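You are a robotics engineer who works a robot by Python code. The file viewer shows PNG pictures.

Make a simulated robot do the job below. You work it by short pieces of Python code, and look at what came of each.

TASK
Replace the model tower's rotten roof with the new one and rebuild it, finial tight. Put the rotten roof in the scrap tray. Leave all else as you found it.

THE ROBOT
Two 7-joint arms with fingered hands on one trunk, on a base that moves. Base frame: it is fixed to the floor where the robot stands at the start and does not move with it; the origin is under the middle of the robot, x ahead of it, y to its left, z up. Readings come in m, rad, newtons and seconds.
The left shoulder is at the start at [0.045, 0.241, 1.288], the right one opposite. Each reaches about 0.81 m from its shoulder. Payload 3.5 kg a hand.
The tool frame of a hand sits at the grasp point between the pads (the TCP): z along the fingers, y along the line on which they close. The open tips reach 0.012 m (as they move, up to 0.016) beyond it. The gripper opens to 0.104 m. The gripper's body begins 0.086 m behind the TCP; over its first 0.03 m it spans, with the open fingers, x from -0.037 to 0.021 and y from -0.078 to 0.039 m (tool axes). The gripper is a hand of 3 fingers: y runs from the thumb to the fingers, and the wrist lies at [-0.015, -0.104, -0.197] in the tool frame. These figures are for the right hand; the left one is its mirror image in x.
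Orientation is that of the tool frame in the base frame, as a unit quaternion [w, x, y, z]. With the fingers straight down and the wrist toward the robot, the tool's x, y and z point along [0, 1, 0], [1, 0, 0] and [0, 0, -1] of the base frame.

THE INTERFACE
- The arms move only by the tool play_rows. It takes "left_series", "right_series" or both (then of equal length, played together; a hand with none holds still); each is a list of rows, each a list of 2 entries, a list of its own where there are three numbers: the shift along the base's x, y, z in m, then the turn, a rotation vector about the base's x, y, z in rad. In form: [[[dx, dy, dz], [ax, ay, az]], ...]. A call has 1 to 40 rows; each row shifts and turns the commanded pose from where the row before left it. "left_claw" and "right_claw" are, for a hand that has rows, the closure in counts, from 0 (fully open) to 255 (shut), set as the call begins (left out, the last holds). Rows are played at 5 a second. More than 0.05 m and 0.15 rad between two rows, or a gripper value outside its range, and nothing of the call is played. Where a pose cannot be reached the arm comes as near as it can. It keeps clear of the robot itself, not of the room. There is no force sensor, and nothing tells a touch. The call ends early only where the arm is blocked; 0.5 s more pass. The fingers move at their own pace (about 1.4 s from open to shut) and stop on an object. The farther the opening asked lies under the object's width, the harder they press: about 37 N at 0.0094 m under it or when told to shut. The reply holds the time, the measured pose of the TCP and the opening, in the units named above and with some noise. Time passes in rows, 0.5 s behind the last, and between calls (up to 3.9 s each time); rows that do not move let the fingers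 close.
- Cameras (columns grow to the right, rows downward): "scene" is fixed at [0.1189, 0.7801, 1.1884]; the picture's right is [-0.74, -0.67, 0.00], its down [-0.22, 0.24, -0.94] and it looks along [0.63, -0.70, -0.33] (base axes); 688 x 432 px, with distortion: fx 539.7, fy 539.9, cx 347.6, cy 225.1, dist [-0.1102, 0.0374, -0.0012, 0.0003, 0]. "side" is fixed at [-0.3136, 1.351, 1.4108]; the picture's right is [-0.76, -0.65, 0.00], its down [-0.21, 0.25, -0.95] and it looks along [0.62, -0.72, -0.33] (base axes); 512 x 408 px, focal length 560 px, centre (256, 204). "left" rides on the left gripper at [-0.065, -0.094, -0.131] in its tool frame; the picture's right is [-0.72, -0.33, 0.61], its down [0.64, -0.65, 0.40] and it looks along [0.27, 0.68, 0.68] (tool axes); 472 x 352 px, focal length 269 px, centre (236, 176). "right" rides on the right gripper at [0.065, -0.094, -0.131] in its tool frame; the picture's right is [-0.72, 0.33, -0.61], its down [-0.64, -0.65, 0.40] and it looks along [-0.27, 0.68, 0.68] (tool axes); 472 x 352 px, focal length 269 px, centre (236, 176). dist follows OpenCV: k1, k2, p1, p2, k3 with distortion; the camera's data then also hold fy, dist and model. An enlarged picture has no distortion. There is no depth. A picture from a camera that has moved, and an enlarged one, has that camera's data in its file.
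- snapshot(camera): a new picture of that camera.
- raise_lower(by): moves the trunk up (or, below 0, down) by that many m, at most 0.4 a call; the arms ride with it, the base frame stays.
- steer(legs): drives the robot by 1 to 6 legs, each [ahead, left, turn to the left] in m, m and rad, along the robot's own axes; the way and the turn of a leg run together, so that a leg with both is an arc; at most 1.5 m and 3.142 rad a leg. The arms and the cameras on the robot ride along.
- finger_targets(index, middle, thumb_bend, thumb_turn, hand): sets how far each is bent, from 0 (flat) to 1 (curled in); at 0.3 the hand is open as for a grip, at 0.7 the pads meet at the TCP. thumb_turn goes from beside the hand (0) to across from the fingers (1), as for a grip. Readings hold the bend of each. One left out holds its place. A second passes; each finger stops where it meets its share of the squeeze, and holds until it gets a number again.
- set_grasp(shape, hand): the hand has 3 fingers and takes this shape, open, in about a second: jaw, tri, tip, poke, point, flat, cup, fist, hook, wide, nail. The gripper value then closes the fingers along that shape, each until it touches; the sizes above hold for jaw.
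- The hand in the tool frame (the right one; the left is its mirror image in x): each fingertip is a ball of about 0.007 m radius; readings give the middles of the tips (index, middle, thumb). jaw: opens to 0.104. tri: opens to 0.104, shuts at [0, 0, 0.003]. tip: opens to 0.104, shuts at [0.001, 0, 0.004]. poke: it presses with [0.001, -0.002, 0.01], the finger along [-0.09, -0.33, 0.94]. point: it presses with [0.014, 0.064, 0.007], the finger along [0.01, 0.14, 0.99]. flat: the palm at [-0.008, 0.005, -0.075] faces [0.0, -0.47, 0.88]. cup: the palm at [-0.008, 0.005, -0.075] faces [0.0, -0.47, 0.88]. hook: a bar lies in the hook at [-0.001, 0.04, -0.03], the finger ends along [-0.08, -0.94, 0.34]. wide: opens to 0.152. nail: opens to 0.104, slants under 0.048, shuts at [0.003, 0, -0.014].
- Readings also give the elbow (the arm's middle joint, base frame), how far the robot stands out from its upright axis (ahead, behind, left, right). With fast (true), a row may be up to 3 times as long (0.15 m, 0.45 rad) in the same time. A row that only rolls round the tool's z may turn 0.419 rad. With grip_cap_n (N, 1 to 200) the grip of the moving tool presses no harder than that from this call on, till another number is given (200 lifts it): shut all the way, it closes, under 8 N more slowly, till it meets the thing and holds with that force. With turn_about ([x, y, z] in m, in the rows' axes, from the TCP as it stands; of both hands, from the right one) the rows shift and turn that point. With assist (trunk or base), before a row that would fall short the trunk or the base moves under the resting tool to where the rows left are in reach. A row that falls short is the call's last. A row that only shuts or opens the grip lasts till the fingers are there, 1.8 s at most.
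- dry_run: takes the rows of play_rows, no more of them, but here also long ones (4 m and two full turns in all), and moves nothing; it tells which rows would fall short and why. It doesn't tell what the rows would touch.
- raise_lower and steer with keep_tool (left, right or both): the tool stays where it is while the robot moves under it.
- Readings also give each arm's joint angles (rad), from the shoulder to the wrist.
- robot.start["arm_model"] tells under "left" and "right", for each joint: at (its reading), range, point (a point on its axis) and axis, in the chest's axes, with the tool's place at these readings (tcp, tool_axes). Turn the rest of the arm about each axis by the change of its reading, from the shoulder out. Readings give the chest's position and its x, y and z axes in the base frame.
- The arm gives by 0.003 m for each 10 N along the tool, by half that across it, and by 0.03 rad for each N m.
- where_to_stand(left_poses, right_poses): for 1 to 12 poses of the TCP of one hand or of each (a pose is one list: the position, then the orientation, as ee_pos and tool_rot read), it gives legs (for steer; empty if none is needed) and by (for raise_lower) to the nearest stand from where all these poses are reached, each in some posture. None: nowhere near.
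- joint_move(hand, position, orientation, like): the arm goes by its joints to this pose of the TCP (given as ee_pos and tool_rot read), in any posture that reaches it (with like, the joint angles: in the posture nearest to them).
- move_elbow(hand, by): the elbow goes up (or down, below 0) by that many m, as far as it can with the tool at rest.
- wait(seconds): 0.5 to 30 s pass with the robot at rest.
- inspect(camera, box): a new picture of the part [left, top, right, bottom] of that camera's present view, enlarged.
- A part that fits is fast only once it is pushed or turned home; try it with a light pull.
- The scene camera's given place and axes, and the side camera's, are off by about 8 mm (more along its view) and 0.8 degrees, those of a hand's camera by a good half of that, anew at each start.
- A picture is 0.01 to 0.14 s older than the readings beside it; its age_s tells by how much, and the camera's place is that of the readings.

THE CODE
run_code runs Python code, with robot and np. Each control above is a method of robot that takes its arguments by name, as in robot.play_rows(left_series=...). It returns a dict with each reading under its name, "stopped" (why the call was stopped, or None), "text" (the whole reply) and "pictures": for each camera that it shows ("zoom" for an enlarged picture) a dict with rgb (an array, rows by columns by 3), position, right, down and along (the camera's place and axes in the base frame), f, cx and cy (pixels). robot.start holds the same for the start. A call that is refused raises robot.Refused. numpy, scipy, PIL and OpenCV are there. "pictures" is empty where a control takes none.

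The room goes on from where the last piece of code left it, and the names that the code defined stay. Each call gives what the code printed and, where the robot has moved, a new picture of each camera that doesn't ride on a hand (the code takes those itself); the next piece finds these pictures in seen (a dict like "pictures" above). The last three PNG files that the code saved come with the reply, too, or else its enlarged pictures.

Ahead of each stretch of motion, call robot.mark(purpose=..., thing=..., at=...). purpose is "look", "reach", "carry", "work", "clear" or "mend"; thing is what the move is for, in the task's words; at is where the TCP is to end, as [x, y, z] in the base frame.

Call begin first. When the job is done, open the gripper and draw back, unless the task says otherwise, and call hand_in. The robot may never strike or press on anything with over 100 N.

Request:
begin()

```text
The code runs in /workdir/runs/start0.
time: 0.0
left_ee_pos: [0.3567, 0.2004, 0.9735]
left_tool_rot: [-0.001, 0.708, 0.707, 0.0]
left_grip_width: 0.1038
left_shape: jaw
left_bend: [0.3, 0.3, 0.3, 0.97]
left_fingertips: [[-0.0064, 0.0582, 0.0032], [0.0114, 0.0582, 0.0035], [0.0005, -0.0598, 0.0018]]
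left_joint angles: [0.024, 0.274, -0.244, 2.496, 0.049, -1.761, 0.372]
left_elbow: [0.059, 0.3156, 0.9953]
right_ee_pos: [0.4915, -0.2342, 1.0633]
right_tool_rot: [-0.001, 0.707, 0.707, 0.0]
right_grip_width: 0.1034
right_shape: jaw
right_bend: [0.3, 0.3, 0.3, 0.97]
right_fingertips: [[0.0061, 0.058, 0.0034], [-0.0109, 0.0592, 0.0035], [0.0003, -0.0583, 0.0018]]
right_joint angles: [0.597, 0.3, -0.175, 2.087, 0.288, -1.901, 0.311]
right_elbow: [0.2146, -0.3239, 1.0524]
trunk travel left (down, up): [-0.384, 0.37]
robot x, y, heading: [0.0016, -0.0, 0.001]
stands out: [0.566, 0.24, 0.377, 0.387]
chest position: [0.0258, -0.0008, 1.2884]
chest axes: [[0.9975, 0.0, -0.0703], [0.0, 1.0, 0.0], [0.0703, 0.0, 0.9975]]
at 0 s; pictures: scene, side
```

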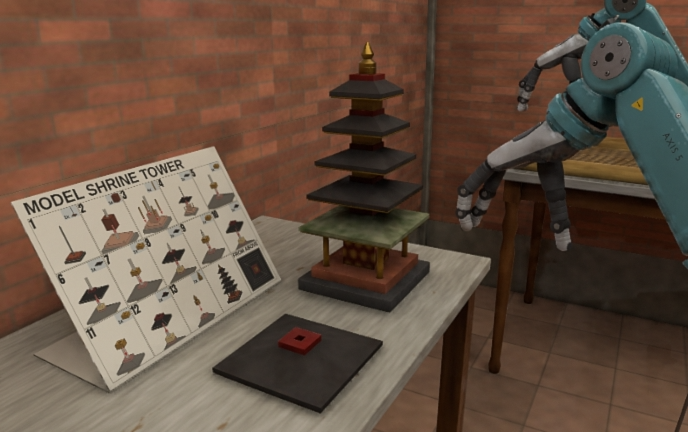

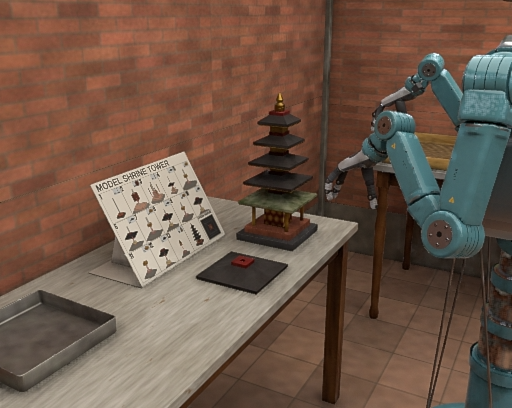

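```python
from PIL import Image
import cv2
def save(p,name):
    Image.fromarray(p['rgb']).save(name)
print(robot.start.keys())
r=robot.inspect(camera='scene',box=[0,140,300,400]); save(r['pictures']['zoom'],'a.png'); print(r['text'])
r=robot.inspect(camera='scene',box=[270,30,470,320]); save(r['pictures']['zoom'],'b.png'); print(r['text'])
r=robot.inspect(camera='scene',box=[200,300,400,420]); save(r['pictures']['zoom'],'c.png'); print(r['text'])
print({k:v for k,v in r['pictures']['zoom'].items() if k!='rgb'})
print(robot.start['arm_model'])
```

```text
dict_keys(['stopped', 'text', 'time', 'left_ee_pos', 'left_tool_rot', 'left_grip_width', 'left_shape', 'left_bend', 'left_fingertips', 'left_joint angles', 'left_elbow', 'right_ee_pos', 'right_tool_rot', 'right_grip_width', 'right_shape', 'right_bend', 'right_fingertips', 'right_joint angles', 'right_elbow', 'trunk travel left (down, up)', 'robot x, y, heading', 'stands out', 'chest position', 'chest axes', 'pictures', 'arm_model'])
1.58 times; it has an f, cx and cy of its own
1.47 times; it has an f, cx and cy of its own
3.37 times; it has an f, cx and cy of its own
{'position': array([0.1189, 0.7801, 1.1884]), 'right': array([-0.7432, -0.669 ,  0.    ]), 'down': array([-0.2204,  0.2449, -0.9442]), 'along': array([ 0.6317, -0.7017, -0.3295]), 'f': 1817.3, 'cx': 508.7, 'cy': -246.0, 'age_s': 0.036}
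{'left': {'at': [0.02478, 0.27367, -0.24487, 2.49495, 0.04852, -1.76104, 0.37123], 'range': [[-1.15192, 2.96706], [-0.40143, 2.56563], [-2.56563, 2.56563], [0.03491, 2.51327], [-2.86234, 2.86234], [-2.00713, 2.00713], [-3.00197, 3.00197]], 'point': [[0.02, 0.1735, 0.0], [0.02, 0.2405, 0.0], [0.0222, 0.265, -0.0871], [0.0551, 0.3153, -0.2915], [0.1283, 0.2829, -0.2429], [0.2355, 0.2155, -0.1022], [0.2716, 0.2155, -0.1437]], 'axis': [[0.0, -1.0, 0.0], [0.9997, 0.0, 0.0248], [-0.0239, -0.2703, 0.9625], [-0.2358, -0.9341, -0.2681], [-0.5662, 0.3563, -0.7433], [-0.2738, -0.9319, -0.2381], [-0.6564, 0.0, 0.7544]], 'slides': [False, False, False, False, False, False, False], 'tcp': [0.3535, 0.2004, -0.2916], 'tool_axes': [[0.0001, 1.0, 0.0], [0.9975, -0.0001, 0.0702], [0.0702, 0.0, -0.9975]]}, 'right': {'at': [0.5976, 0.2995, -0.17418, 2.08776, 0.28728, -1.90031, 0.31084], 'range': [[-1.15192, 2.96706], [-0.40143, 2.56563], [-2.56563, 2.56563], [0.03491, 2.51327], [-2.86234, 2.86234], [-2.00713, 2.00713], [-3.00197, 3.00197]], 'point': [[0.02, -0.1735, 0.0], [0.02, -0.2405, 0.0], [0.0686, -0.2672, -0.0715], [0.2064, -0.3248, -0.2235], [0.2734, -0.304, -0.1616], [0.3618, -0.2491, -0.0034], [0.3979, -0.2491, -0.0449]], 'axis': [[0.0, -1.0, 0.0], [-0.8267, 0.0, -0.5627], [0.5376, -0.2951, -0.7899], [-0.0202, -0.941, 0.3378], [0.4671, 0.2898, 0.8354], [0.2311, -0.9519, 0.201], [0.6564, 0.0001, -0.7544]], 'slides': [False, False, False, False, False, False, False], 'tcp': [0.4798, -0.234, -0.1928], 'tool_axes': [[-0.0004, 1.0, -0.0003], [0.9975, 0.0004, 0.0703], [0.0703, -0.0002, -0.9975]]}}
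at 0 s; pictures: a.png, b.png, c.png
```

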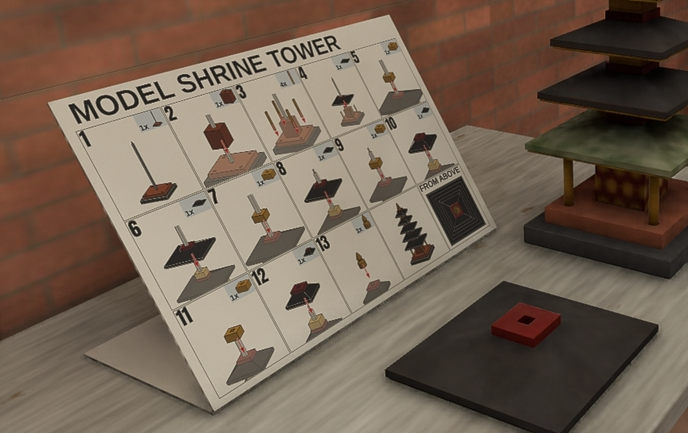

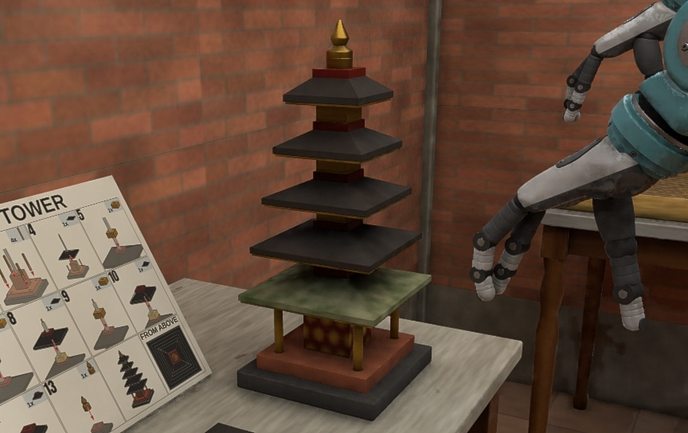

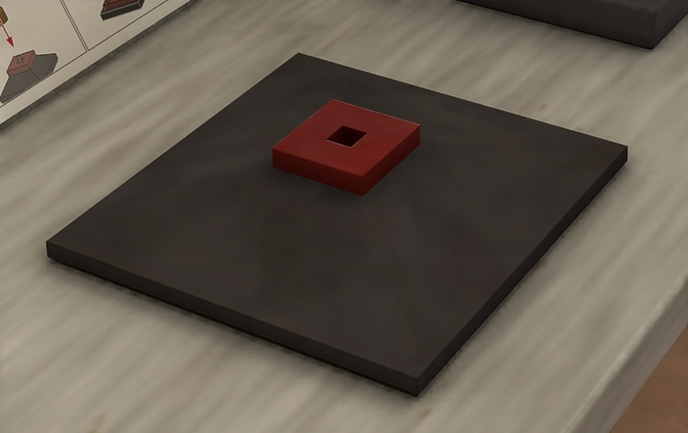

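```python
def zoom(cam,box,name):
    r=robot.inspect(camera=cam,box=box); p=r['pictures']['zoom']; save(p,name); return p
p=zoom('scene',[20,180,150,290],'a.png')
p=zoom('scene',[130,150,260,260],'b.png')
p=zoom('scene',[70,280,210,390],'c.png')
```

```text
at 0 s; pictures: a.png, b.png, c.png
```

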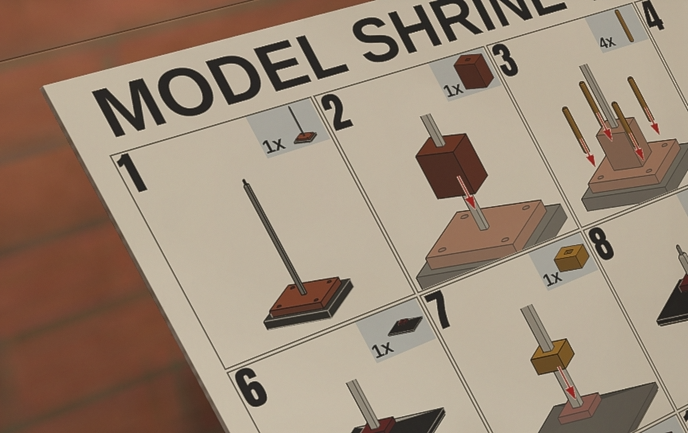

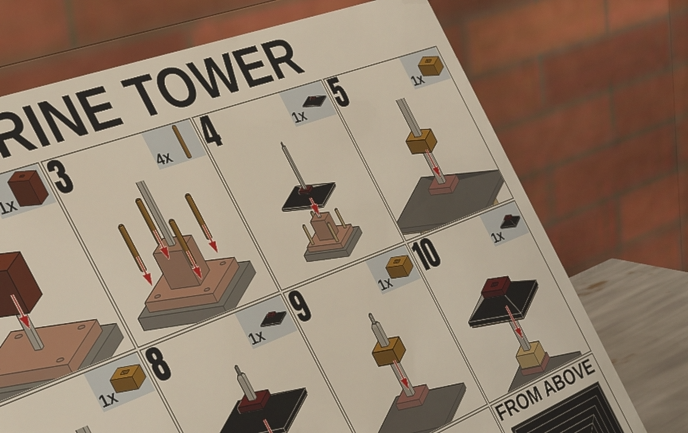

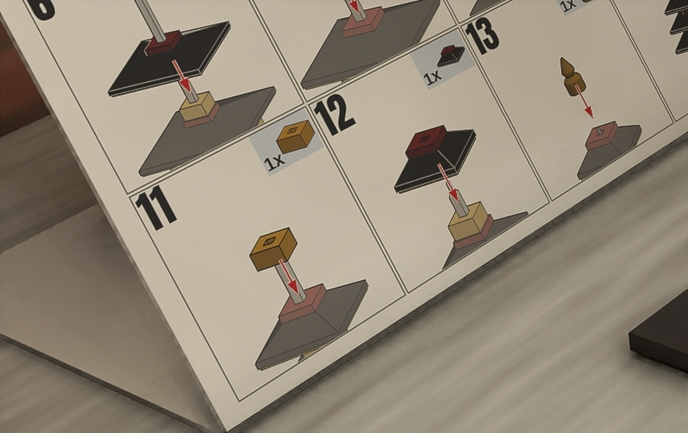

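```python
p=zoom('scene',[170,230,290,330],'a.png')
p=zoom('scene',[310,35,425,135],'b.png')
p=zoom('scene',[290,170,440,320],'c.png')
```

```text
at 0 s; pictures: a.png, b.png, c.png
```

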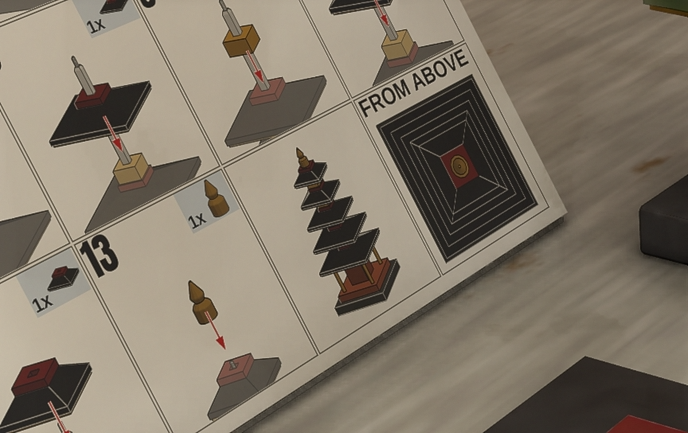

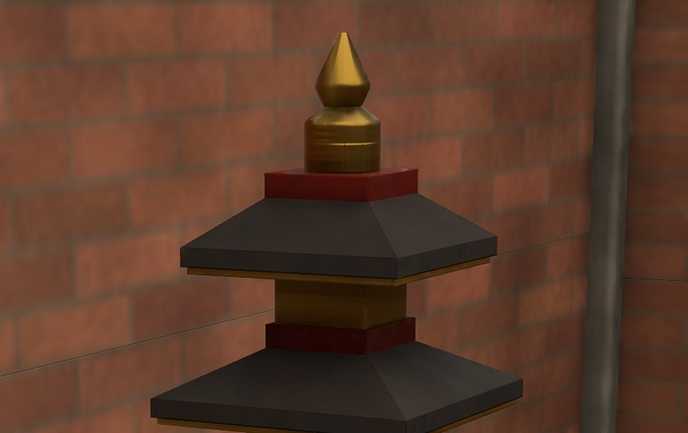

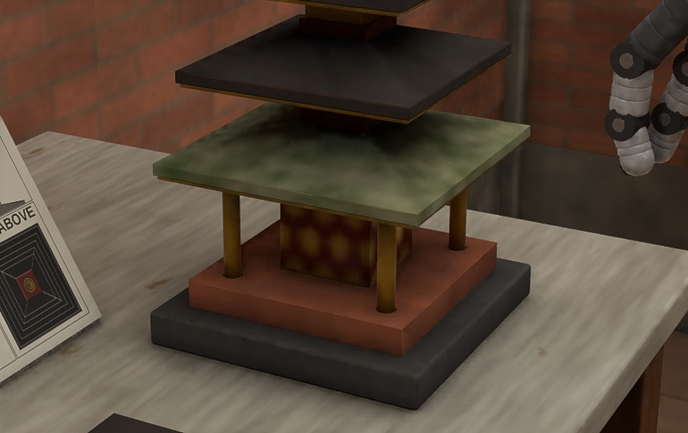

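```python
def snap(cam,name=None):
    r=robot.snapshot(camera=cam); p=r['pictures'][cam]
    if name: save(p,name)
    return p
L0=snap('left','a.png'); R0=snap('right','b.png')
p=zoom('side',[180,80,370,310],'c.png')
for q in (L0,R0): print({k:v for k,v in q.items() if k!='rgb'})
print({k:v for k,v in robot.start['pictures']['scene'].items() if k!='rgb'})
print({k:v for k,v in robot.start['pictures']['side'].items() if k!='rgb'})
```

```text
{'position': array([0.2634, 0.1349, 1.1051]), 'right': array([-0.3267, -0.7181, -0.6145]), 'down': array([-0.6522,  0.6418, -0.4034]), 'along': array([ 0.684,  0.269, -0.678]), 'f': 268.7, 'cx': 236.0, 'cy': 176.0, 'age_s': 0.048}
{'position': array([ 0.3972, -0.1683,  1.1927]), 'right': array([ 0.3273, -0.7186,  0.6136]), 'down': array([-0.6525, -0.6415, -0.4034]), 'along': array([ 0.6835, -0.2684, -0.6788]), 'f': 268.7, 'cx': 236.0, 'cy': 176.0, 'age_s': 0.028}
{'position': array([0.1189, 0.7801, 1.1884]), 'right': array([-0.7432, -0.669 ,  0.    ]), 'down': array([-0.2204,  0.2449, -0.9442]), 'along': array([ 0.6317, -0.7017, -0.3295]), 'f': 539.7, 'cx': 347.6, 'cy': 225.1, 'fy': 539.9, 'dist': array([-0.1102,  0.0374, -0.0012,  0.0003,  0.    ]), 'model': 'radial', 'age_s': 0.036}
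{'position': array([-0.3136,  1.351 ,  1.4108]), 'right': array([-0.7586, -0.6515,  0.    ]), 'down': array([-0.2122,  0.247 , -0.9455]), 'along': array([ 0.616 , -0.7173, -0.3256]), 'f': 560.5, 'cx': 256.0, 'cy': 204.0, 'age_s': 0.038}
at 0 s; pictures: a.png, b.png, c.png
```

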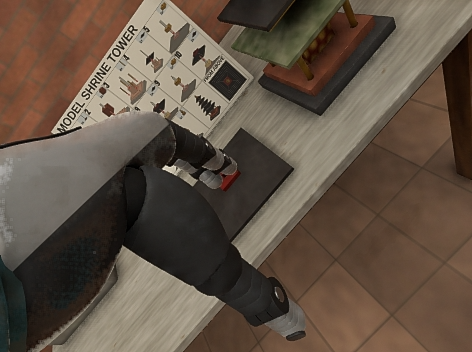

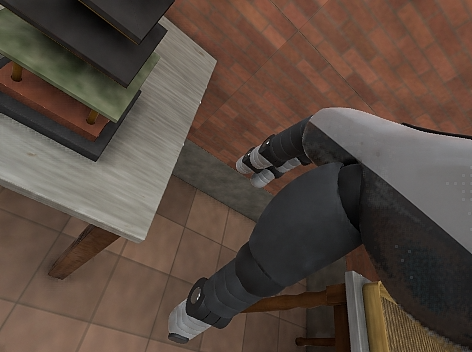

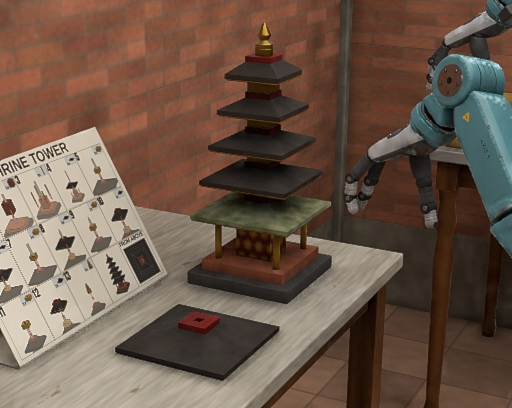

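```python
ZL=zoom('left',[200,0,410,157],'a.png')
ZR=zoom('right',[0,0,240,180],'b.png')
ZL2=zoom('left',[150,110,330,245],'c.png')
for q in (ZL,ZR,ZL2): print(q['rgb'].shape,{k:v for k,v in q.items() if k!='rgb'})
```

```text
(352, 472, 3) {'position': array([0.2634, 0.1349, 1.1051]), 'right': array([-0.3267, -0.7181, -0.6145]), 'down': array([-0.6522,  0.6418, -0.4034]), 'along': array([ 0.684,  0.269, -0.678]), 'f': 602.4, 'cx': 81.3, 'cy': 394.6, 'age_s': 0.048}
(352, 472, 3) {'position': array([ 0.3972, -0.1683,  1.1927]), 'right': array([ 0.3273, -0.7186,  0.6136]), 'down': array([-0.6525, -0.6415, -0.4034]), 'along': array([ 0.6835, -0.2684, -0.6788]), 'f': 525.4, 'cx': 461.5, 'cy': 344.2, 'age_s': 0.028}
(352, 472, 3) {'position': array([0.2634, 0.1349, 1.1051]), 'right': array([-0.3267, -0.7181, -0.6145]), 'down': array([-0.6522,  0.6418, -0.4034]), 'along': array([ 0.684,  0.269, -0.678]), 'f': 700.6, 'cx': 225.6, 'cy': 172.1, 'age_s': 0.048}
at 0 s; pictures: a.png, b.png, c.png
```

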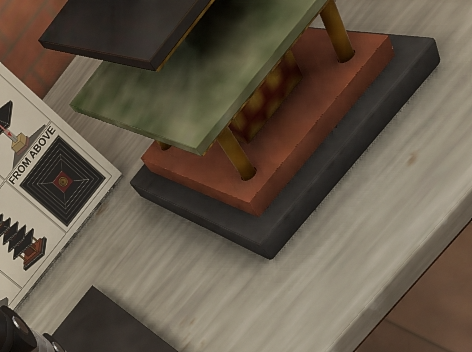

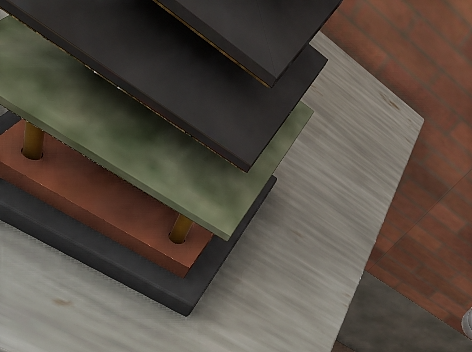

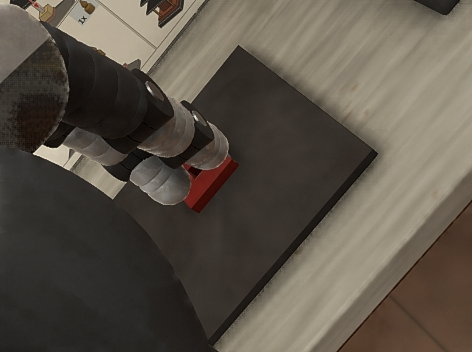

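```python
from scipy.spatial.transform import Rotation as Rot
from scipy.optimize import least_squares
SZ={'scene':(688,432),'side':(512,408),'left':(472,352),'right':(472,352)}
def mosaic(cam,box,s,name=None):
    W,H=SZ[cam]; tw,th=W/s,H/s
    x0,y0,x1,y1=box
    nx=max(1,int(np.ceil((x1-x0)/(tw*0.85)))); ny=max(1,int(np.ceil((y1-y0)/(th*0.85))))
    xs=np.linspace(x0,max(x0,x1-tw),nx); ys=np.linspace(y0,max(y0,y1-th),ny)
    tiles=[]
    for y in ys:
        for x in xs:
            xx=min(x,W-tw); yy=min(y,H-th)
            tiles.append(robot.inspect(camera=cam,box=[int(xx),int(yy),int(min(W,xx+tw)),int(min(H,yy+th))])['pictures']['zoom'])
    f=float(np.mean([t['f'] for t in tiles]))
    u0=min(-t['cx']/t['f'] for t in tiles); u1=max((W-t['cx'])/t['f'] for t in tiles)
    v0=min(-t['cy']/t['f'] for t in tiles); v1=max((H-t['cy'])/t['f'] for t in tiles)
    cx=-u0*f; cy=-v0*f; OW=int((u1-u0)*f); OH=int((v1-v0)*f)
    out=np.zeros((OH,OW,3),np.uint8)
    for t in tiles:
        k=f/t['f']; M=np.array([[k,0,cx-k*t['cx']],[0,k,cy-k*t['cy']]])
        w=cv2.warpAffine(t['rgb'],M,(OW,OH),flags=cv2.INTER_LINEAR)
        m=cv2.warpAffine(np.full(t['rgb'].shape[:2],255,np.uint8),M,(OW,OH))>250
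        out[m]=w[m]
    p=dict(tiles[0]); p.update(rgb=out,f=f,cx=cx,cy=cy)
    if name: save(p,name)
    return p
def bright(p,name,g=0.6,grid=0):
    im=(255*(p['rgb']/255.)**g).astype(np.uint8).copy()
    if grid:
        for x in range(0,im.shape[1],grid):
            cv2.line(im,(x,0),(x,6),(255,255,0),1); cv2.putText(im,str(x),(x+2,16),0,0.35,(255,255,0),1)
        for y in range(0,im.shape[0],grid):
            cv2.line(im,(0,y),(6,y),(255,255,0),1); cv2.putText(im,str(y),(8,y+4),0,0.35,(255,255,0),1)
    Image.fromarray(im).save(name)
MS=mosaic('scene',[205,35,500,420],3.0); bright(MS,'a.png',0.7)
MD=mosaic('side',[190,85,385,300],5.0); bright(MD,'b.png',0.7)
for q in (MS,MD): print(q['rgb'].shape,q['f'],q['cx'],q['cy'])
```

```text
(1157, 893, 3) 1589.2875 432.4420204152908 571.0105187069455
(1073, 973, 3) 2792.0 330.9793459552496 595.458310900542
at 0 s; pictures: a.png, b.png
```

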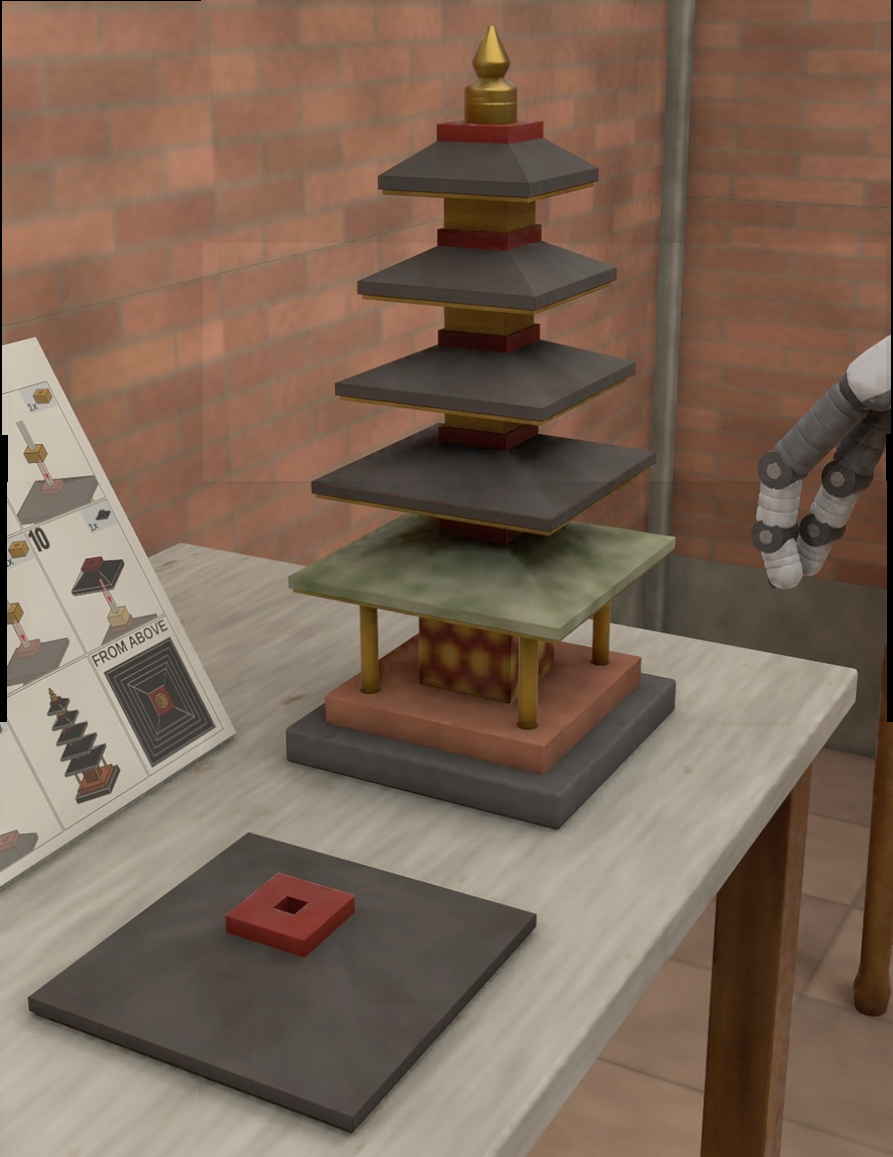

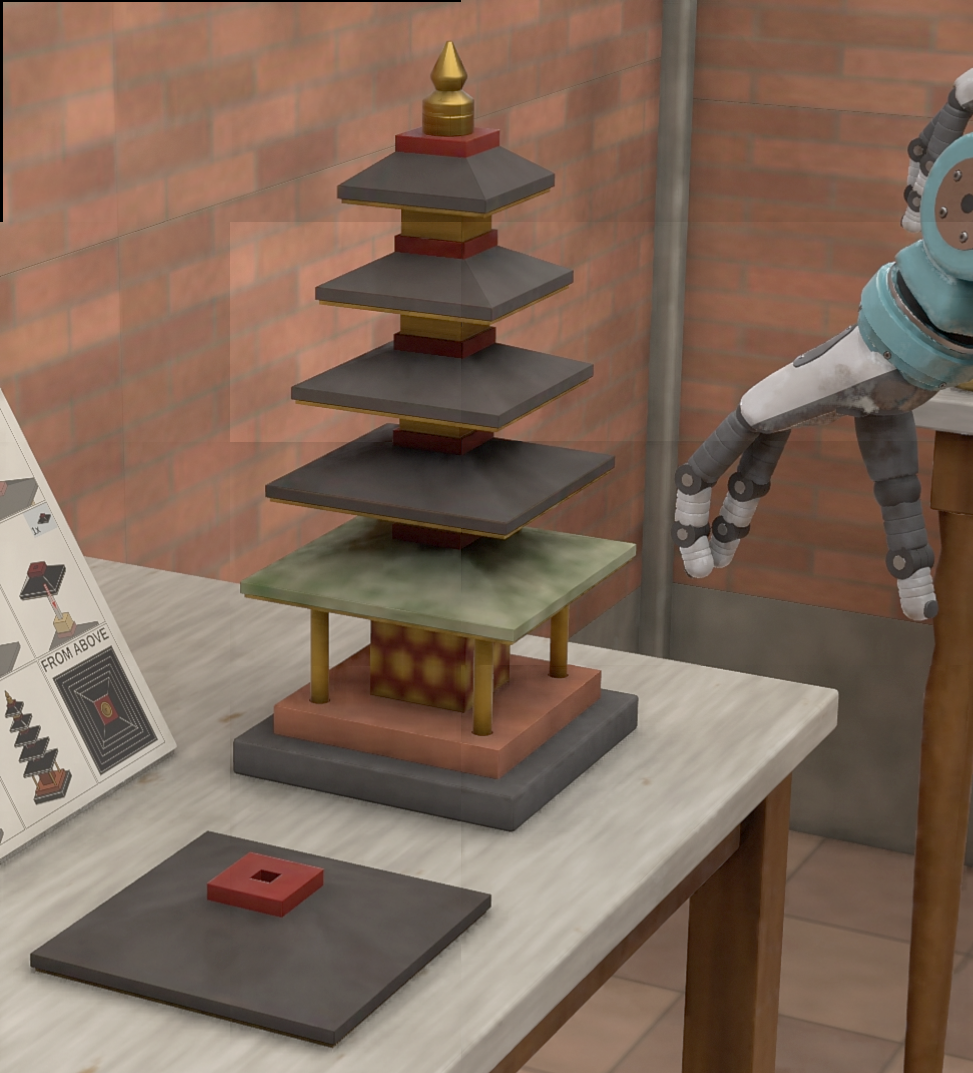

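```python
def q2R(q): return Rot.from_quat([q[1],q[2],q[3],q[0]]).as_matrix()
def R2q(R):
    q=Rot.from_matrix(R).as_quat(); return [q[3],q[0],q[1],q[2]]
def Rz(a): return Rot.from_rotvec([0,0,a]).as_matrix()
CC={c:np.zeros(6) for c in SZ}   # corrections in the camera's own axes: shift, rotvec
def campose(p,cam,cc=None):
    c=(cc or CC)[cam]
    R=np.stack([p['right'],p['down'],p['along']],1)
    u,_,vt=np.linalg.svd(R); R=u@vt
    return np.array(p['position'])+R@c[:3], R@Rot.from_rotvec(c[3:]).as_matrix()
def proj(p,cam,X,cc=None):
    t,R=campose(p,cam,cc); Y=(np.atleast_2d(X)-t)@R
    xy=Y[:,:2]/Y[:,2:]
    if 'dist' in p:
        k1,k2,p1,p2,k3=p['dist']; x,y=xy.T; r2=x*x+y*y; d=1+k1*r2+k2*r2*r2
        xy=np.stack([x*d+2*p1*x*y+p2*(r2+2*x*x),y*d+p1*(r2+2*y*y)+2*p2*x*y],1)
    return xy*p['f']+[p['cx'],p['cy']]
def ray(p,cam,uv,cc=None):
    t,R=campose(p,cam,cc); d=R@np.array([(uv[0]-p['cx'])/p['f'],(uv[1]-p['cy'])/p['f'],1]); return t,d/np.linalg.norm(d)
def onz(p,cam,uv,z):
    t,d=ray(p,cam,uv); return t+d*(z-t[2])/d[2]
P={'tx':0.65,'ty':0.12,'ta':0.0,'nx':0.55,'ny':0.38,'na':0.,'zt':0.8,'hg':0.07,'hr':0.055,'zr':0.83,'hc':0.02,'zf':1.18,'zne':0.81,'znc':0.84,'hh':0.006,'zg':0.82}
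for i in range(1,6): P['h%d'%i]=0.08-0.008*i; P['ze%d'%i]=0.85+0.05*i; P['zc%d'%i]=0.88+0.05*i
SG={'L':(1,1),'N':(-1,1),'R':(-1,-1),'F':(1,-1),'C':(0,0)}
def pt(P,spec):
    if isinstance(spec,np.ndarray): return spec
    if callable(spec): return spec(P)
    o,h,z,c=spec; s=SG[c]
    x,y,a=P[o+'x'],P[o+'y'],P[o+'a']; hh=P[h] if h else 0
    return np.array([x,y,0])+Rz(a)@np.array([s[0]*hh,s[1]*hh,0])+[0,0,P[z]]
OBS=[]
def add(p,cam,o,h,z,sig=1.0,**k):
    for c,uv in k.items(): OBS.append((p,cam,(o,h,z,c),np.array(uv,float),sig))
add(MS,'scene','t','h5','ze5',L=(378,176),N=(529,182),R=(598,168))
add(MS,'scene','t','hc','zc5',L=(437,124),N=(513,125),R=(543,122))
add(MS,'scene','t','h4','ze4',L=(358,282),N=(535,296),R=(616,267))
add(MS,'scene','t','hc','zc4',L=(438,230),N=(510,234),R=(541,225))
add(MS,'scene','t','h3','ze3',L=(335,383),N=(542,408),R=(635,362))
add(MS,'scene','t','hc','zc3',L=(438,329),N=(507,335),R=(540,324))
add(MS,'scene','t','h2','ze2',L=(312,481),N=(551,518),R=(655,451))
add(MS,'scene','t','hc','zc2',2,L=(439,426),N=(506,433))
add(MS,'scene','t','h1','ze1',L=(289,576),N=(560,628),R=(675,536))
add(MS,'scene','t','hr','zr',L=(326,698),N=(545,746),R=(641,657))
add(MS,'scene','t','hg','zt',2,L=(287,759),N=(558,829),R=(675,708))
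add(MS,'scene','t','hg','zg',2,L=(287,730),N=(558,797),R=(676,680))
add(MS,'scene','t',None,'zf',C=(492,25))
add(MS,'scene','n','h1','zne',F=(250,833),R=(536,914),N=(353,1118),L=(28,997))
add(MS,'scene','n','hc','znc',F=(279,873),R=(355,894),N=(304,938),L=(226,916))
add(MS,'scene','n','hh','znc',F=(287,896),R=(308,902),N=(295,915),L=(273,909))
add(MD,'side','t','h5','ze5',L=(337,186),N=(486,199),R=(554,174))
add(MD,'side','t','hc','zc5',L=(395,135),N=(465,141),R=(500,130))
add(MD,'side','t','h4','ze4',L=(316,288),N=(492,307),R=(573,269))
add(MD,'side','t','h3','ze3',L=(291,389),N=(499,416),R=(593,364))
add(MD,'side','t','h2','ze2',L=(266,487),N=(507,524),R=(615,456))
add(MD,'side','t','h1','ze1',L=(241,582),N=(514,630),R=(636,544))
add(MD,'side','t','hr','zr',L=(275,705),N=(501,751),R=(601,670))
add(MD,'side','t','hg','zt',2,L=(234,772),N=(513,831),R=(637,725))
add(MD,'side','t',None,'zf',C=(450,41))
add(MD,'side','n','h1','zne',F=(208,831),R=(491,894),N=(335,1032),L=(31,955))
add(MD,'side','n','hc','znc',F=(246,852),R=(323,868),N=(283,899),L=(207,883))
add(ZL,'left','t','h1','ze1',2,L=(70,103),N=(197,147))
add(ZL,'left','t','hr','zr',1.5,L=(141,158),N=(252,203),R=(389,35))
add(ZL,'left','t','hg','zt',2,N=(271,259),R=(440,60))
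add(ZL,'left','t','h2','ze2',1.5,L=(39,40),N=(152,63))
add(ZL,'left','n','h1','zne',1.5,F=(93,286))
add(ZL2,'left','n','h1','zne',1.5,F=(239,45),R=(373,150))
add(ZR,'right','t','h2','ze2',1.5,R=(249,163),F=(327,59))
add(ZR,'right','t','h3','ze3',1.5,R=(274,78))
add(ZR,'right','t','h1','ze1',1.5,R=(230,233),F=(313,111))
add(ZR,'right','t','hg','zt',2,R=(187,317))
add(ZR,'right','t','hr','zr',2,R=(188,268))
def tips(r,h): return np.array(r[h+'_ee_pos'])+np.array(r[h+'_fingertips'])@q2R(r[h+'_tool_rot']).T
tl=tips(robot.start,'left')
print(proj(MD,'side',tl),proj(MS,'scene',tl))
def fit(verbose=True):
    global P,CC
    keys=list(P); cams=list(SZ)
    def un(x): return dict(zip(keys,x[:len(keys)])),{c:x[len(keys)+6*i:len(keys)+6*i+6] for i,c in enumerate(cams)}
    x0=np.r_[[P[k] for k in keys],np.concatenate([CC[c] for c in cams])]
    def res(x):
        p_,cc=un(x); r=[(proj(p,cam,pt(p_,s),cc)[0]-uv)/sig for p,cam,s,uv,sig in OBS]
        for c in cams:
            k=1 if c in('scene','side') else 0.55
            r.append(cc[c]/(k*np.array([.004,.004,.007,.008,.008,.008])))
        r.append((x[:len(keys)]-x0[:len(keys)])/1.0)
        return np.concatenate(r)
    s=least_squares(res,x0,loss='soft_l1',f_scale=2.0,x_scale=0.01)
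    P,CC=un(s.x); sd=np.sqrt(np.diag(np.linalg.inv(s.jac.T@s.jac)))
    if verbose:
        print(' '.join('%s=%.4f(%.1f)'%(k,P[k],sd[i]*1000) for i,k in enumerate(keys)))
        for c in cams: print(c,np.round(CC[c],4))
        r=res(s.x)[:2*len(OBS)].reshape(-1,2); print('rms',np.sqrt((r**2).mean()))
        for i,o in enumerate(OBS):
            if np.abs(r[i]).max()>2.5: print(i,o[1],o[2],o[3],np.round(r[i]*o[4],1))
fit()
print(proj(MD,'side',tl),proj(MS,'scene',tl))
```

```text
[[725.96764737 548.76318335]
 [706.50679425 557.55727192]
 [925.36347021 598.57910448]] [[ 840.78949114  564.40749725]
 [ 819.66009933  575.42896819]
 [1119.56085539  634.19550595]]
tx=0.7407(3.2) ty=0.0131(2.3) ta=0.2148(2.8) nx=0.6384(2.6) ny=0.2976(2.3) na=0.2129(3.0) zt=0.7177(3.1) hg=0.0985(0.5) hr=0.0793(0.4) zr=0.7599(2.9) hc=0.0237(0.2) zf=1.1767(2.3) zne=0.7268(2.9) znc=0.7561(2.8) hh=0.0065(0.2) zg=0.7391(3.1) h1=0.0943(0.4) ze1=0.8461(2.7) zc1=0.9300(1000.0) h2=0.0823(0.4) ze2=0.9074(2.5) zc2=0.9373(2.7) h3=0.0705(0.4) ze3=0.9690(2.4) zc3=0.9986(2.4) h4=0.0594(0.3) ze4=1.0311(2.3) zc4=1.0594(2.3) h5=0.0495(0.3) ze5=1.0928(2.3) zc5=1.1216(2.3)
scene [ 0.0006 -0.0006 -0.0019 -0.0079  0.0129  0.0119]
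side [ 0.0009  0.0023  0.0042  0.0007 -0.0002  0.0013]
left [-0.0028  0.0007  0.0005 -0.0049 -0.0005 -0.0014]
right [ 0.001   0.0016  0.0024  0.0005  0.0042 -0.0011]
rms 0.7451829899216579
4 scene ('t', 'hc', 'zc5', 'N') [513. 125.] [-4.3  1. ]
77 side ('n', 'hc', 'znc', 'F') [246. 852.] [4.2 0. ]
[[726.05083949 545.69089446]
 [706.53781865 554.49477379]
 [926.12957656 595.14198768]] [[ 816.26402069  548.58207828]
 [ 795.38833629  559.81244134]
 [1091.99744889  614.66885335]]
at 0 s; pictures: none, as the robot has not moved
```

```python
FD=mosaic('side',[0,140,380,408],2.5); bright(FD,'a.png',0.8,100)
FS=mosaic('scene',[0,130,510,432],2.0); bright(FS,'b.png',0.8,100)
FT=mosaic('scene',[310,35,425,175],6.0); bright(FT,'c.png',0.6,100)
```

```text
at 0 s; pictures: a.png, b.png, c.png
```

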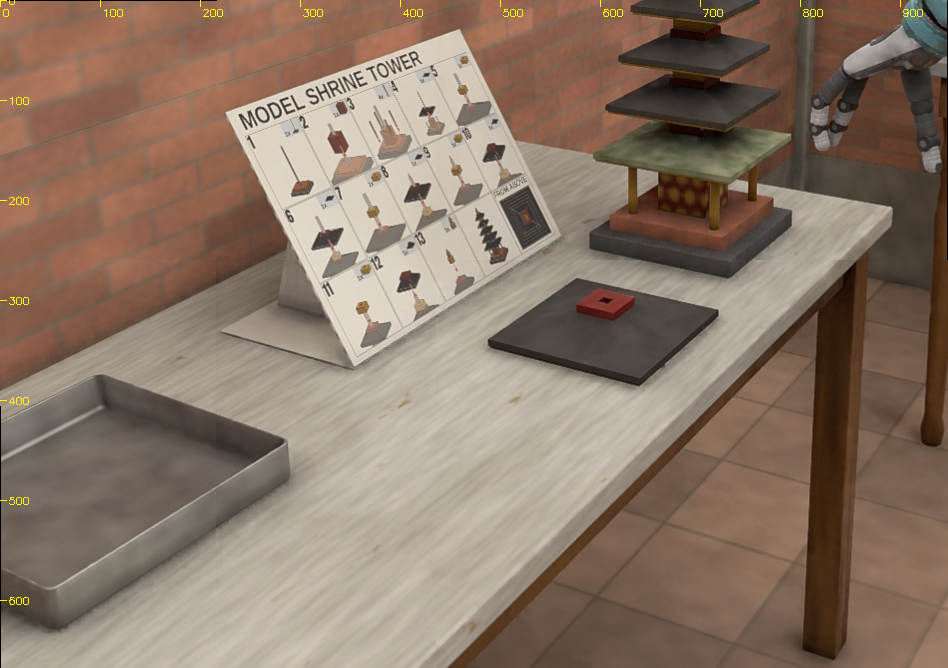

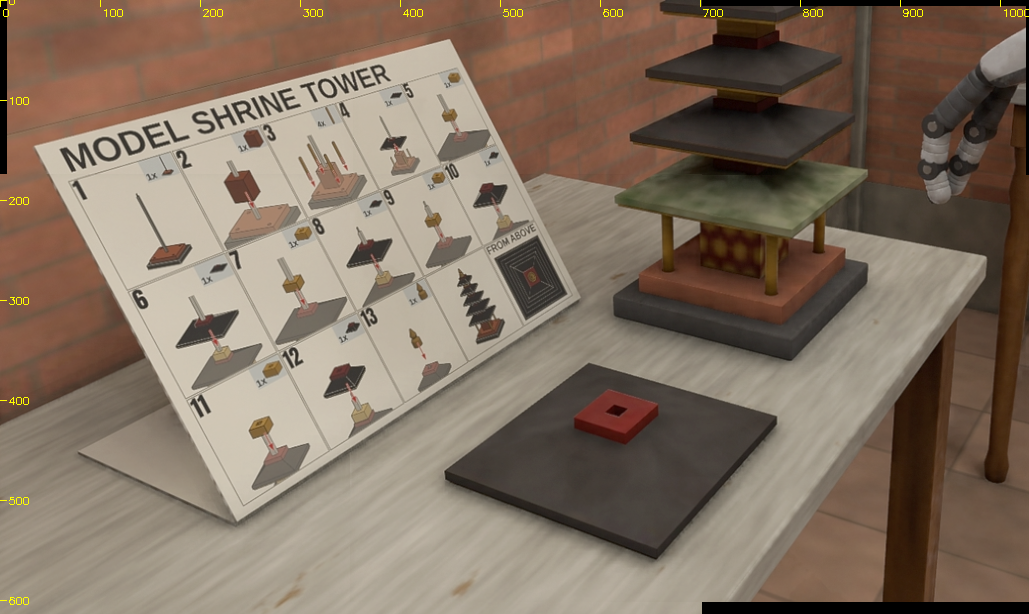

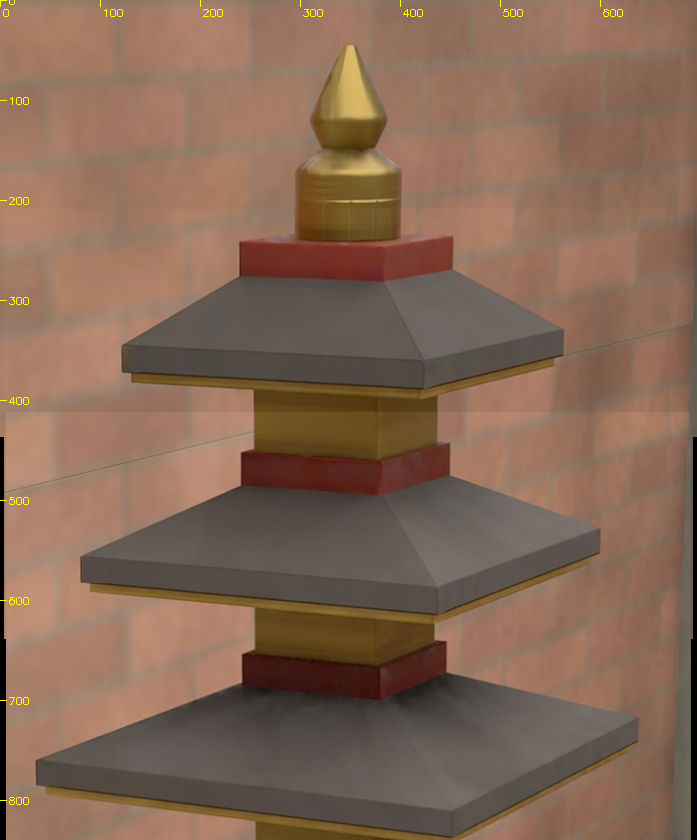

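```python
P.update(zb5=1.11,zs5=1.08,hs=0.02,zeb5=1.085,zb4=1.05,zf1=1.14)
OBS.pop(4)
add(FT,'scene','t','hc','zc5',2,L=(240,241),N=(383,246),R=(453,236))
add(FT,'scene','t','hc','zb5',2,L=(240,276),N=(383,281),R=(453,270))
add(FT,'scene','t','h5','ze5',2,L=(122,345),N=(424,360),R=(564,329))
add(FT,'scene','t','h5','zeb5',2,L=(122,372),N=(424,389),R=(564,356))
add(FT,'scene','t','hc','zc4',2,L=(241,452),N=(381,461),R=(450,443))
add(FT,'scene','t','hc','zb4',2,L=(241,486),N=(381,495),R=(450,476))
add(FT,'scene','t','hs','zc4',2,L=(254,451),N=(377,459),R=(437,444))
add(FT,'scene','t','h4','ze4',2,L=(81,556),N=(438,587),R=(600,528))
add(FT,'scene','t',None,'zf',2,C=(349,44))
fit()
zt=P['zt']; TA=P['ta']; T0=np.array([P['tx'],P['ty'],0])
def tf(X): return (np.array(X)-T0)@Rz(TA)   # tower frame
for n,p,cam,uv,z in [('table NR',FS,'scene',(986,256),zt),('table FR',FS,'scene',(545,174),zt),('table front',FS,'scene',(700,600),zt),('table NR',FD,'side',(892,207),zt),('table front',FD,'side',(420,665),zt),('table back',FD,'side',(0,391),zt),
 ('card fl',FS,'scene',(237,523),zt),('card fr',FS,'scene',(580,301),zt),('card bl',FS,'scene',(78,453),zt),('card fl',FD,'side',(354,369),zt),('card fr',FD,'side',(562,238),zt),
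 ('tray fr',FD,'side',(290,478),zt),('tray fl',FD,'side',(55,630),zt),('tray fr top',FD,'side',(290,438),zt+0.04),('tray fl top',FD,'side',(52,590),zt+0.04),('tray br top',FD,'side',(100,373),zt+0.04),('leg foot',FD,'side',(835,660),0),('leg foot2',FS,'scene',(997,485),0)]:
    X=onz(p,cam,uv,z); print(n,np.round(X,3),np.round(tf(X),3))
print('new roof',tf([P['nx'],P['ny'],0]))
def tri(*views):
    A=np.zeros((3,3)); b=np.zeros(3)
    for p,cam,uv in views:
        t,d=ray(p,cam,uv); M=np.eye(3)-np.outer(d,d); A+=M; b+=M@t
    return np.linalg.solve(A,b)
print('card top', tf(tri((FS,'scene',(34,146)),(FD,'side',(226,112)))), tf(tri((FS,'scene',(450,39)),(FD,'side',(460,30)))))
for z in (1.1216,1.13,1.14,1.145,1.15,1.16): print(z,proj(FT,'scene',[P['tx'],P['ty'],z]))
t,R=campose(FT,'scene'); print('mm/px',((T0+[0,0,1.135]-t)@R)[2]/FT['f']*1000)
```

```text
tx=0.7408(3.2) ty=0.0131(2.3) ta=0.2143(2.7) nx=0.6385(2.6) ny=0.2976(2.3) na=0.2130(3.0) zt=0.7177(3.1) hg=0.0985(0.5) hr=0.0793(0.4) zr=0.7599(2.9) hc=0.0237(0.1) zf=1.1767(2.3) zne=0.7268(2.9) znc=0.7561(2.8) hh=0.0065(0.2) zg=0.7391(3.1) h1=0.0943(0.4) ze1=0.8461(2.7) zc1=0.9300(1000.0) h2=0.0824(0.4) ze2=0.9074(2.5) zc2=0.9374(2.6) h3=0.0705(0.4) ze3=0.9691(2.4) zc3=0.9986(2.4) h4=0.0595(0.3) ze4=1.0311(2.3) zc4=1.0597(2.3) h5=0.0497(0.3) ze5=1.0928(2.3) zc5=1.1215(2.3) zb5=1.1116(2.3) zs5=1.0800(1000.0) hs=0.0208(0.3) zeb5=1.0848(2.3) zb4=1.0497(2.3) zf1=1.1400(1000.0)
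scene [ 0.0009 -0.0004 -0.002  -0.0076  0.0125  0.0121]
side [ 0.0008  0.0024  0.0042  0.0008 -0.0002  0.0013]
left [-0.0028  0.0006  0.0005 -0.0048 -0.0005 -0.0014]
right [ 0.001   0.0015  0.0024  0.0004  0.0043 -0.001 ]
rms 0.6206415047777569
76 side ('n', 'hc', 'znc', 'F') [246. 852.] [ 4.2 -0. ]
table NR [ 0.6   -0.251  0.718] [-0.193 -0.228  0.718]
table FR [ 1.216 -0.119  0.718] [ 0.436 -0.23   0.718]
table front [0.479 0.379 0.718] [-0.178  0.414  0.718]
table NR [ 0.599 -0.25   0.718] [-0.194 -0.227  0.718]
table front [0.37  0.804 0.718] [-0.195  0.851  0.718]
table back [1.02  0.804 0.718] [0.441 0.714 0.718]
card fl [0.783 0.537 0.718] [0.153 0.503 0.718]
card fr [0.868 0.13  0.718] [0.149 0.087 0.718]
card bl [0.966 0.578 0.718] [0.341 0.504 0.718]
card fl [0.782 0.537 0.718] [0.152 0.504 0.718]
card fr [0.868 0.128 0.718] [0.149 0.085 0.718]
tray fr [0.656 0.711 0.718] [0.065 0.7   0.718]
tray fl [0.613 0.959 0.718] [0.077 0.952 0.718]
tray fr top [0.655 0.707 0.758] [0.064 0.696 0.758]
tray fl top [0.606 0.96  0.758] [0.07  0.953 0.758]
tray br top [0.903 0.754 0.758] [0.316 0.689 0.758]
leg foot [ 0.609 -0.18   0.   ] [-0.17  -0.161  0.   ]
leg foot2 [ 0.807 -0.828  0.   ] [-0.114 -0.836  0.   ]
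new roof [-0.03945356  0.29972131  0.        ]
card top [0.29707177 0.50529593 0.98091732] [0.29447194 0.08877594 0.98063346]
1.1216 [[347.44600207 238.11625601]]
1.13 [[347.58667126 208.97346353]]
1.14 [[347.75522972 174.05278198]]
1.145 [[347.83995905 156.49919208]]
1.15 [[347.92499059 138.88299263]]
1.16 [[348.09596679 103.46142039]]
mm/px 0.29826679320081284
at 0 s; pictures: none, as the robot has not moved
```

```python
import time
AM=robot.start['arm_model']
def fk(h,q,full=False):
    m=AM[h]; R=np.eye(3); t=np.zeros(3); pts=[];axs=[]
    for i in range(7):
        a=np.array(m['axis'][i]); a=a/np.linalg.norm(a); p=np.array(m['point'][i])
        pts.append(R@p+t); axs.append(R@a)
        Ri=Rot.from_rotvec(a*(q[i]-m['at'][i])).as_matrix()
        t=R@(p-Ri@p)+t; R=R@Ri
    X=R@np.array(m['tcp'])+t; RR=R@np.array(m['tool_axes']).T
    return (X,RR,np.array(pts),np.array(axs)) if full else (X,RR)
def ik(h,X,R,q0,iters=60):
    q=np.array(q0,float); rg=np.array(AM[h]['range']); lo,hi=rg[:,0]+0.05,rg[:,1]-0.03
    for it in range(iters):
        x,r,pts,axs=fk(h,q,True)
        e=np.r_[X-x,0.25*Rot.from_matrix(R@r.T).as_rotvec()]
        if np.linalg.norm(e)<2e-4: break
        J=np.r_[np.cross(axs,x-pts).T,0.25*axs.T]
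        w=np.ones(7)
        for k in range(2):
            Jw=J*w; dq=w*(Jw.T@np.linalg.solve(Jw@Jw.T+1e-4*np.eye(6),e))
            bad=((q<=lo)&(dq<0))|((q>=hi)&(dq>0))
            if not bad.any(): break
            w[bad]=0
        dq*=min(1,0.3/max(1e-9,np.abs(dq).max())); q=np.clip(q+dq,lo,hi)
    return q,np.linalg.norm(e)
def tw(u,v,z): return np.array([P['tx'],P['ty'],0])+Rz(P['ta'])@np.array([u,v,z])
def ori(h,lean,yaw=0.0,base=None):
    # fingers down, wrist toward the robot, leaning outward by lean (deg); yaw (deg) from the tower's heading
    R0=np.array([[0,1,0],[1,0,0],[0,0,-1.]]).T
    s=-1 if h=='left' else 1
    return Rz((P['ta'] if base is None else base)+np.radians(yaw))@Rot.from_rotvec([s*np.radians(lean),0,0]).as_matrix()@R0
print(np.round(ori('left',25,-np.degrees(TA)),2))
def chest(u,v,dz=0,hd=0):
    Rb=Rz(P['ta']+hd); return tw(u,v,0)+Rb@np.array([0.0245,0,1.2884+dz]), Rb@np.array(robot.start['chest axes']).T
def chk(h,X,R,ch,q0=None):
    c,Rc=ch; q,e=ik(h,Rc.T@(X-c),Rc.T@R,q0 if q0 is not None else AM[h]['at']); 
    x,r,pts,axs=fk(h,q,True); return q,e,np.linalg.norm(pts[5]-pts[1]),tf(c+Rc@pts[3])
for st in [(-0.48,0.15,0.0),(-0.48,0.15,-0.08),(-0.48,0.2,-0.08)]:
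    ch=chest(*st); print('stand',st)
    for n,h,X,l in [('top','left',(0,0,1.19),25),('r1','left',(0,0,0.87),25),('B2','left',(-0.1,0.5,0.752),25),('B3','left',(0.06,0.49,0.752),25),('A','left',(0.05,0.15,0.73),25),('new','left',(-0.04,0.3,0.752),25),('top','right',(0,0,1.19),25),('C','right',(0,-0.17,0.73),25),('C','right',(0.1,-0.17,0.73),25)]:
        q,e,d,el=chk(h,tw(*X),ori(h,l),ch); print(n,h,np.round(q,2),round(e,4),round(d,3),np.round(el,2))
```

```text
[[ 0.    1.    0.  ]
 [ 0.91  0.   -0.42]
 [-0.42  0.   -0.91]]
stand (-0.48, 0.15, 0.0)
top left [ 1.08 -0.35 -0.68  1.58  0.2  -1.81  1.09] 0.0 0.449 [-0.19  0.27  1.16]
r1 left [ 0.4  -0.35 -0.6   1.24 -0.22 -0.96  0.85] 0.0001 0.506 [-0.32  0.27  1.03]
B2 left [-0.13  0.58  0.01  1.42  1.26 -0.7  -0.34] 0.0002 0.477 [-0.46  0.56  1.03]
B3 left [ 0.56  0.38 -0.02  0.65  1.16 -0.79 -0.63] 0.0001 0.568 [-0.28  0.5   1.05]
A left [ 0.51 -0.13 -0.4   0.76  0.25 -0.46  0.41] 0.0 0.56 [-0.29  0.34  1.03]
new left [ 0.06  0.22 -0.24  1.49  0.52 -0.71  0.21] 0.0 0.465 [-0.41  0.45  0.99]
top right [ 0.91  0.36 -0.22  2.1   0.79 -1.95  0.86] 0.0 0.34 [-0.2  -0.19  1.12]
C right [ 0.27  0.36  0.03  0.99  1.09 -0.78 -0.5 ] 0.0 0.537 [-0.35 -0.2   1.02]
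C right [ 0.86  0.27 -0.19  0.08  1.49 -0.65 -0.99] 0.0349 0.582 [-0.21 -0.17  1.1 ]
stand (-0.48, 0.15, -0.08)
top left [ 1.35 -0.35 -0.64  1.47  0.38 -1.88  1.16] 0.0 0.469 [-0.16  0.27  1.15]
r1 left [ 0.46 -0.35 -0.64  1.45 -0.17 -1.22  0.85] 0.0 0.472 [-0.31  0.27  0.96]
B2 left [-0.21  0.54  0.23  1.73  1.09 -0.96 -0.13] 0.0001 0.419 [-0.48  0.55  0.95]
B3 left [ 0.43  0.41  0.07  1.13  0.94 -1.01 -0.26] 0.0001 0.521 [-0.31  0.51  0.96]
A left [ 0.4  -0.11 -0.36  1.22  0.15 -0.81  0.47] 0.0 0.509 [-0.31  0.35  0.93]
new left [ 0.03  0.2  -0.15  1.8   0.45 -1.    0.29] 0.0001 0.406 [-0.42  0.45  0.91]
top right [ 1.22  0.48 -0.36  1.98  1.02 -1.95  1.03] 0.0 0.366 [-0.18 -0.22  1.12]
C right [ 0.19  0.37  0.14  1.39  0.9  -1.01 -0.22] 0.0001 0.483 [-0.38 -0.2   0.93]
C right [ 0.62  0.32  0.07  0.8   0.9  -0.92 -0.41] 0.0 0.557 [-0.26 -0.19  0.98]
stand (-0.48, 0.2, -0.08)
top left [ 1.54 -0.35 -0.85  1.27  0.59 -1.7   1.35] 0.0 0.502 [-0.16  0.32  1.2 ]
r1 left [ 0.65 -0.35 -0.85  1.25 -0.09 -1.18  1.12] 0.0 0.505 [-0.27  0.32  0.99]
B2 left [-0.22  0.47  0.15  1.84  0.93 -0.95  0.01] 0.0 0.397 [-0.48  0.58  0.94]
B3 left [ 0.39  0.35  0.02  1.25  0.83 -1.   -0.12] 0.0 0.504 [-0.32  0.54  0.95]
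A left [ 0.45 -0.2  -0.41  1.1   0.03 -0.76  0.58] 0.0 0.525 [-0.3   0.37  0.94]
new left [ 0.05  0.12 -0.25  1.79  0.31 -1.    0.37] 0.0001 0.408 [-0.41  0.47  0.91]
top right [ 1.18  0.57 -0.25  1.97  1.08 -1.95  0.92] 0.0 0.37 [-0.19 -0.2   1.12]
C right [ 0.23  0.43  0.21  1.25  1.   -1.04 -0.36] 0.0 0.504 [-0.36 -0.17  0.94]
C right [ 0.75  0.39  0.13  0.54  0.98 -0.92 -0.63] 0.0 0.574 [-0.24 -0.16  1.01]
at 0 s; pictures: none, as the robot has not moved
```

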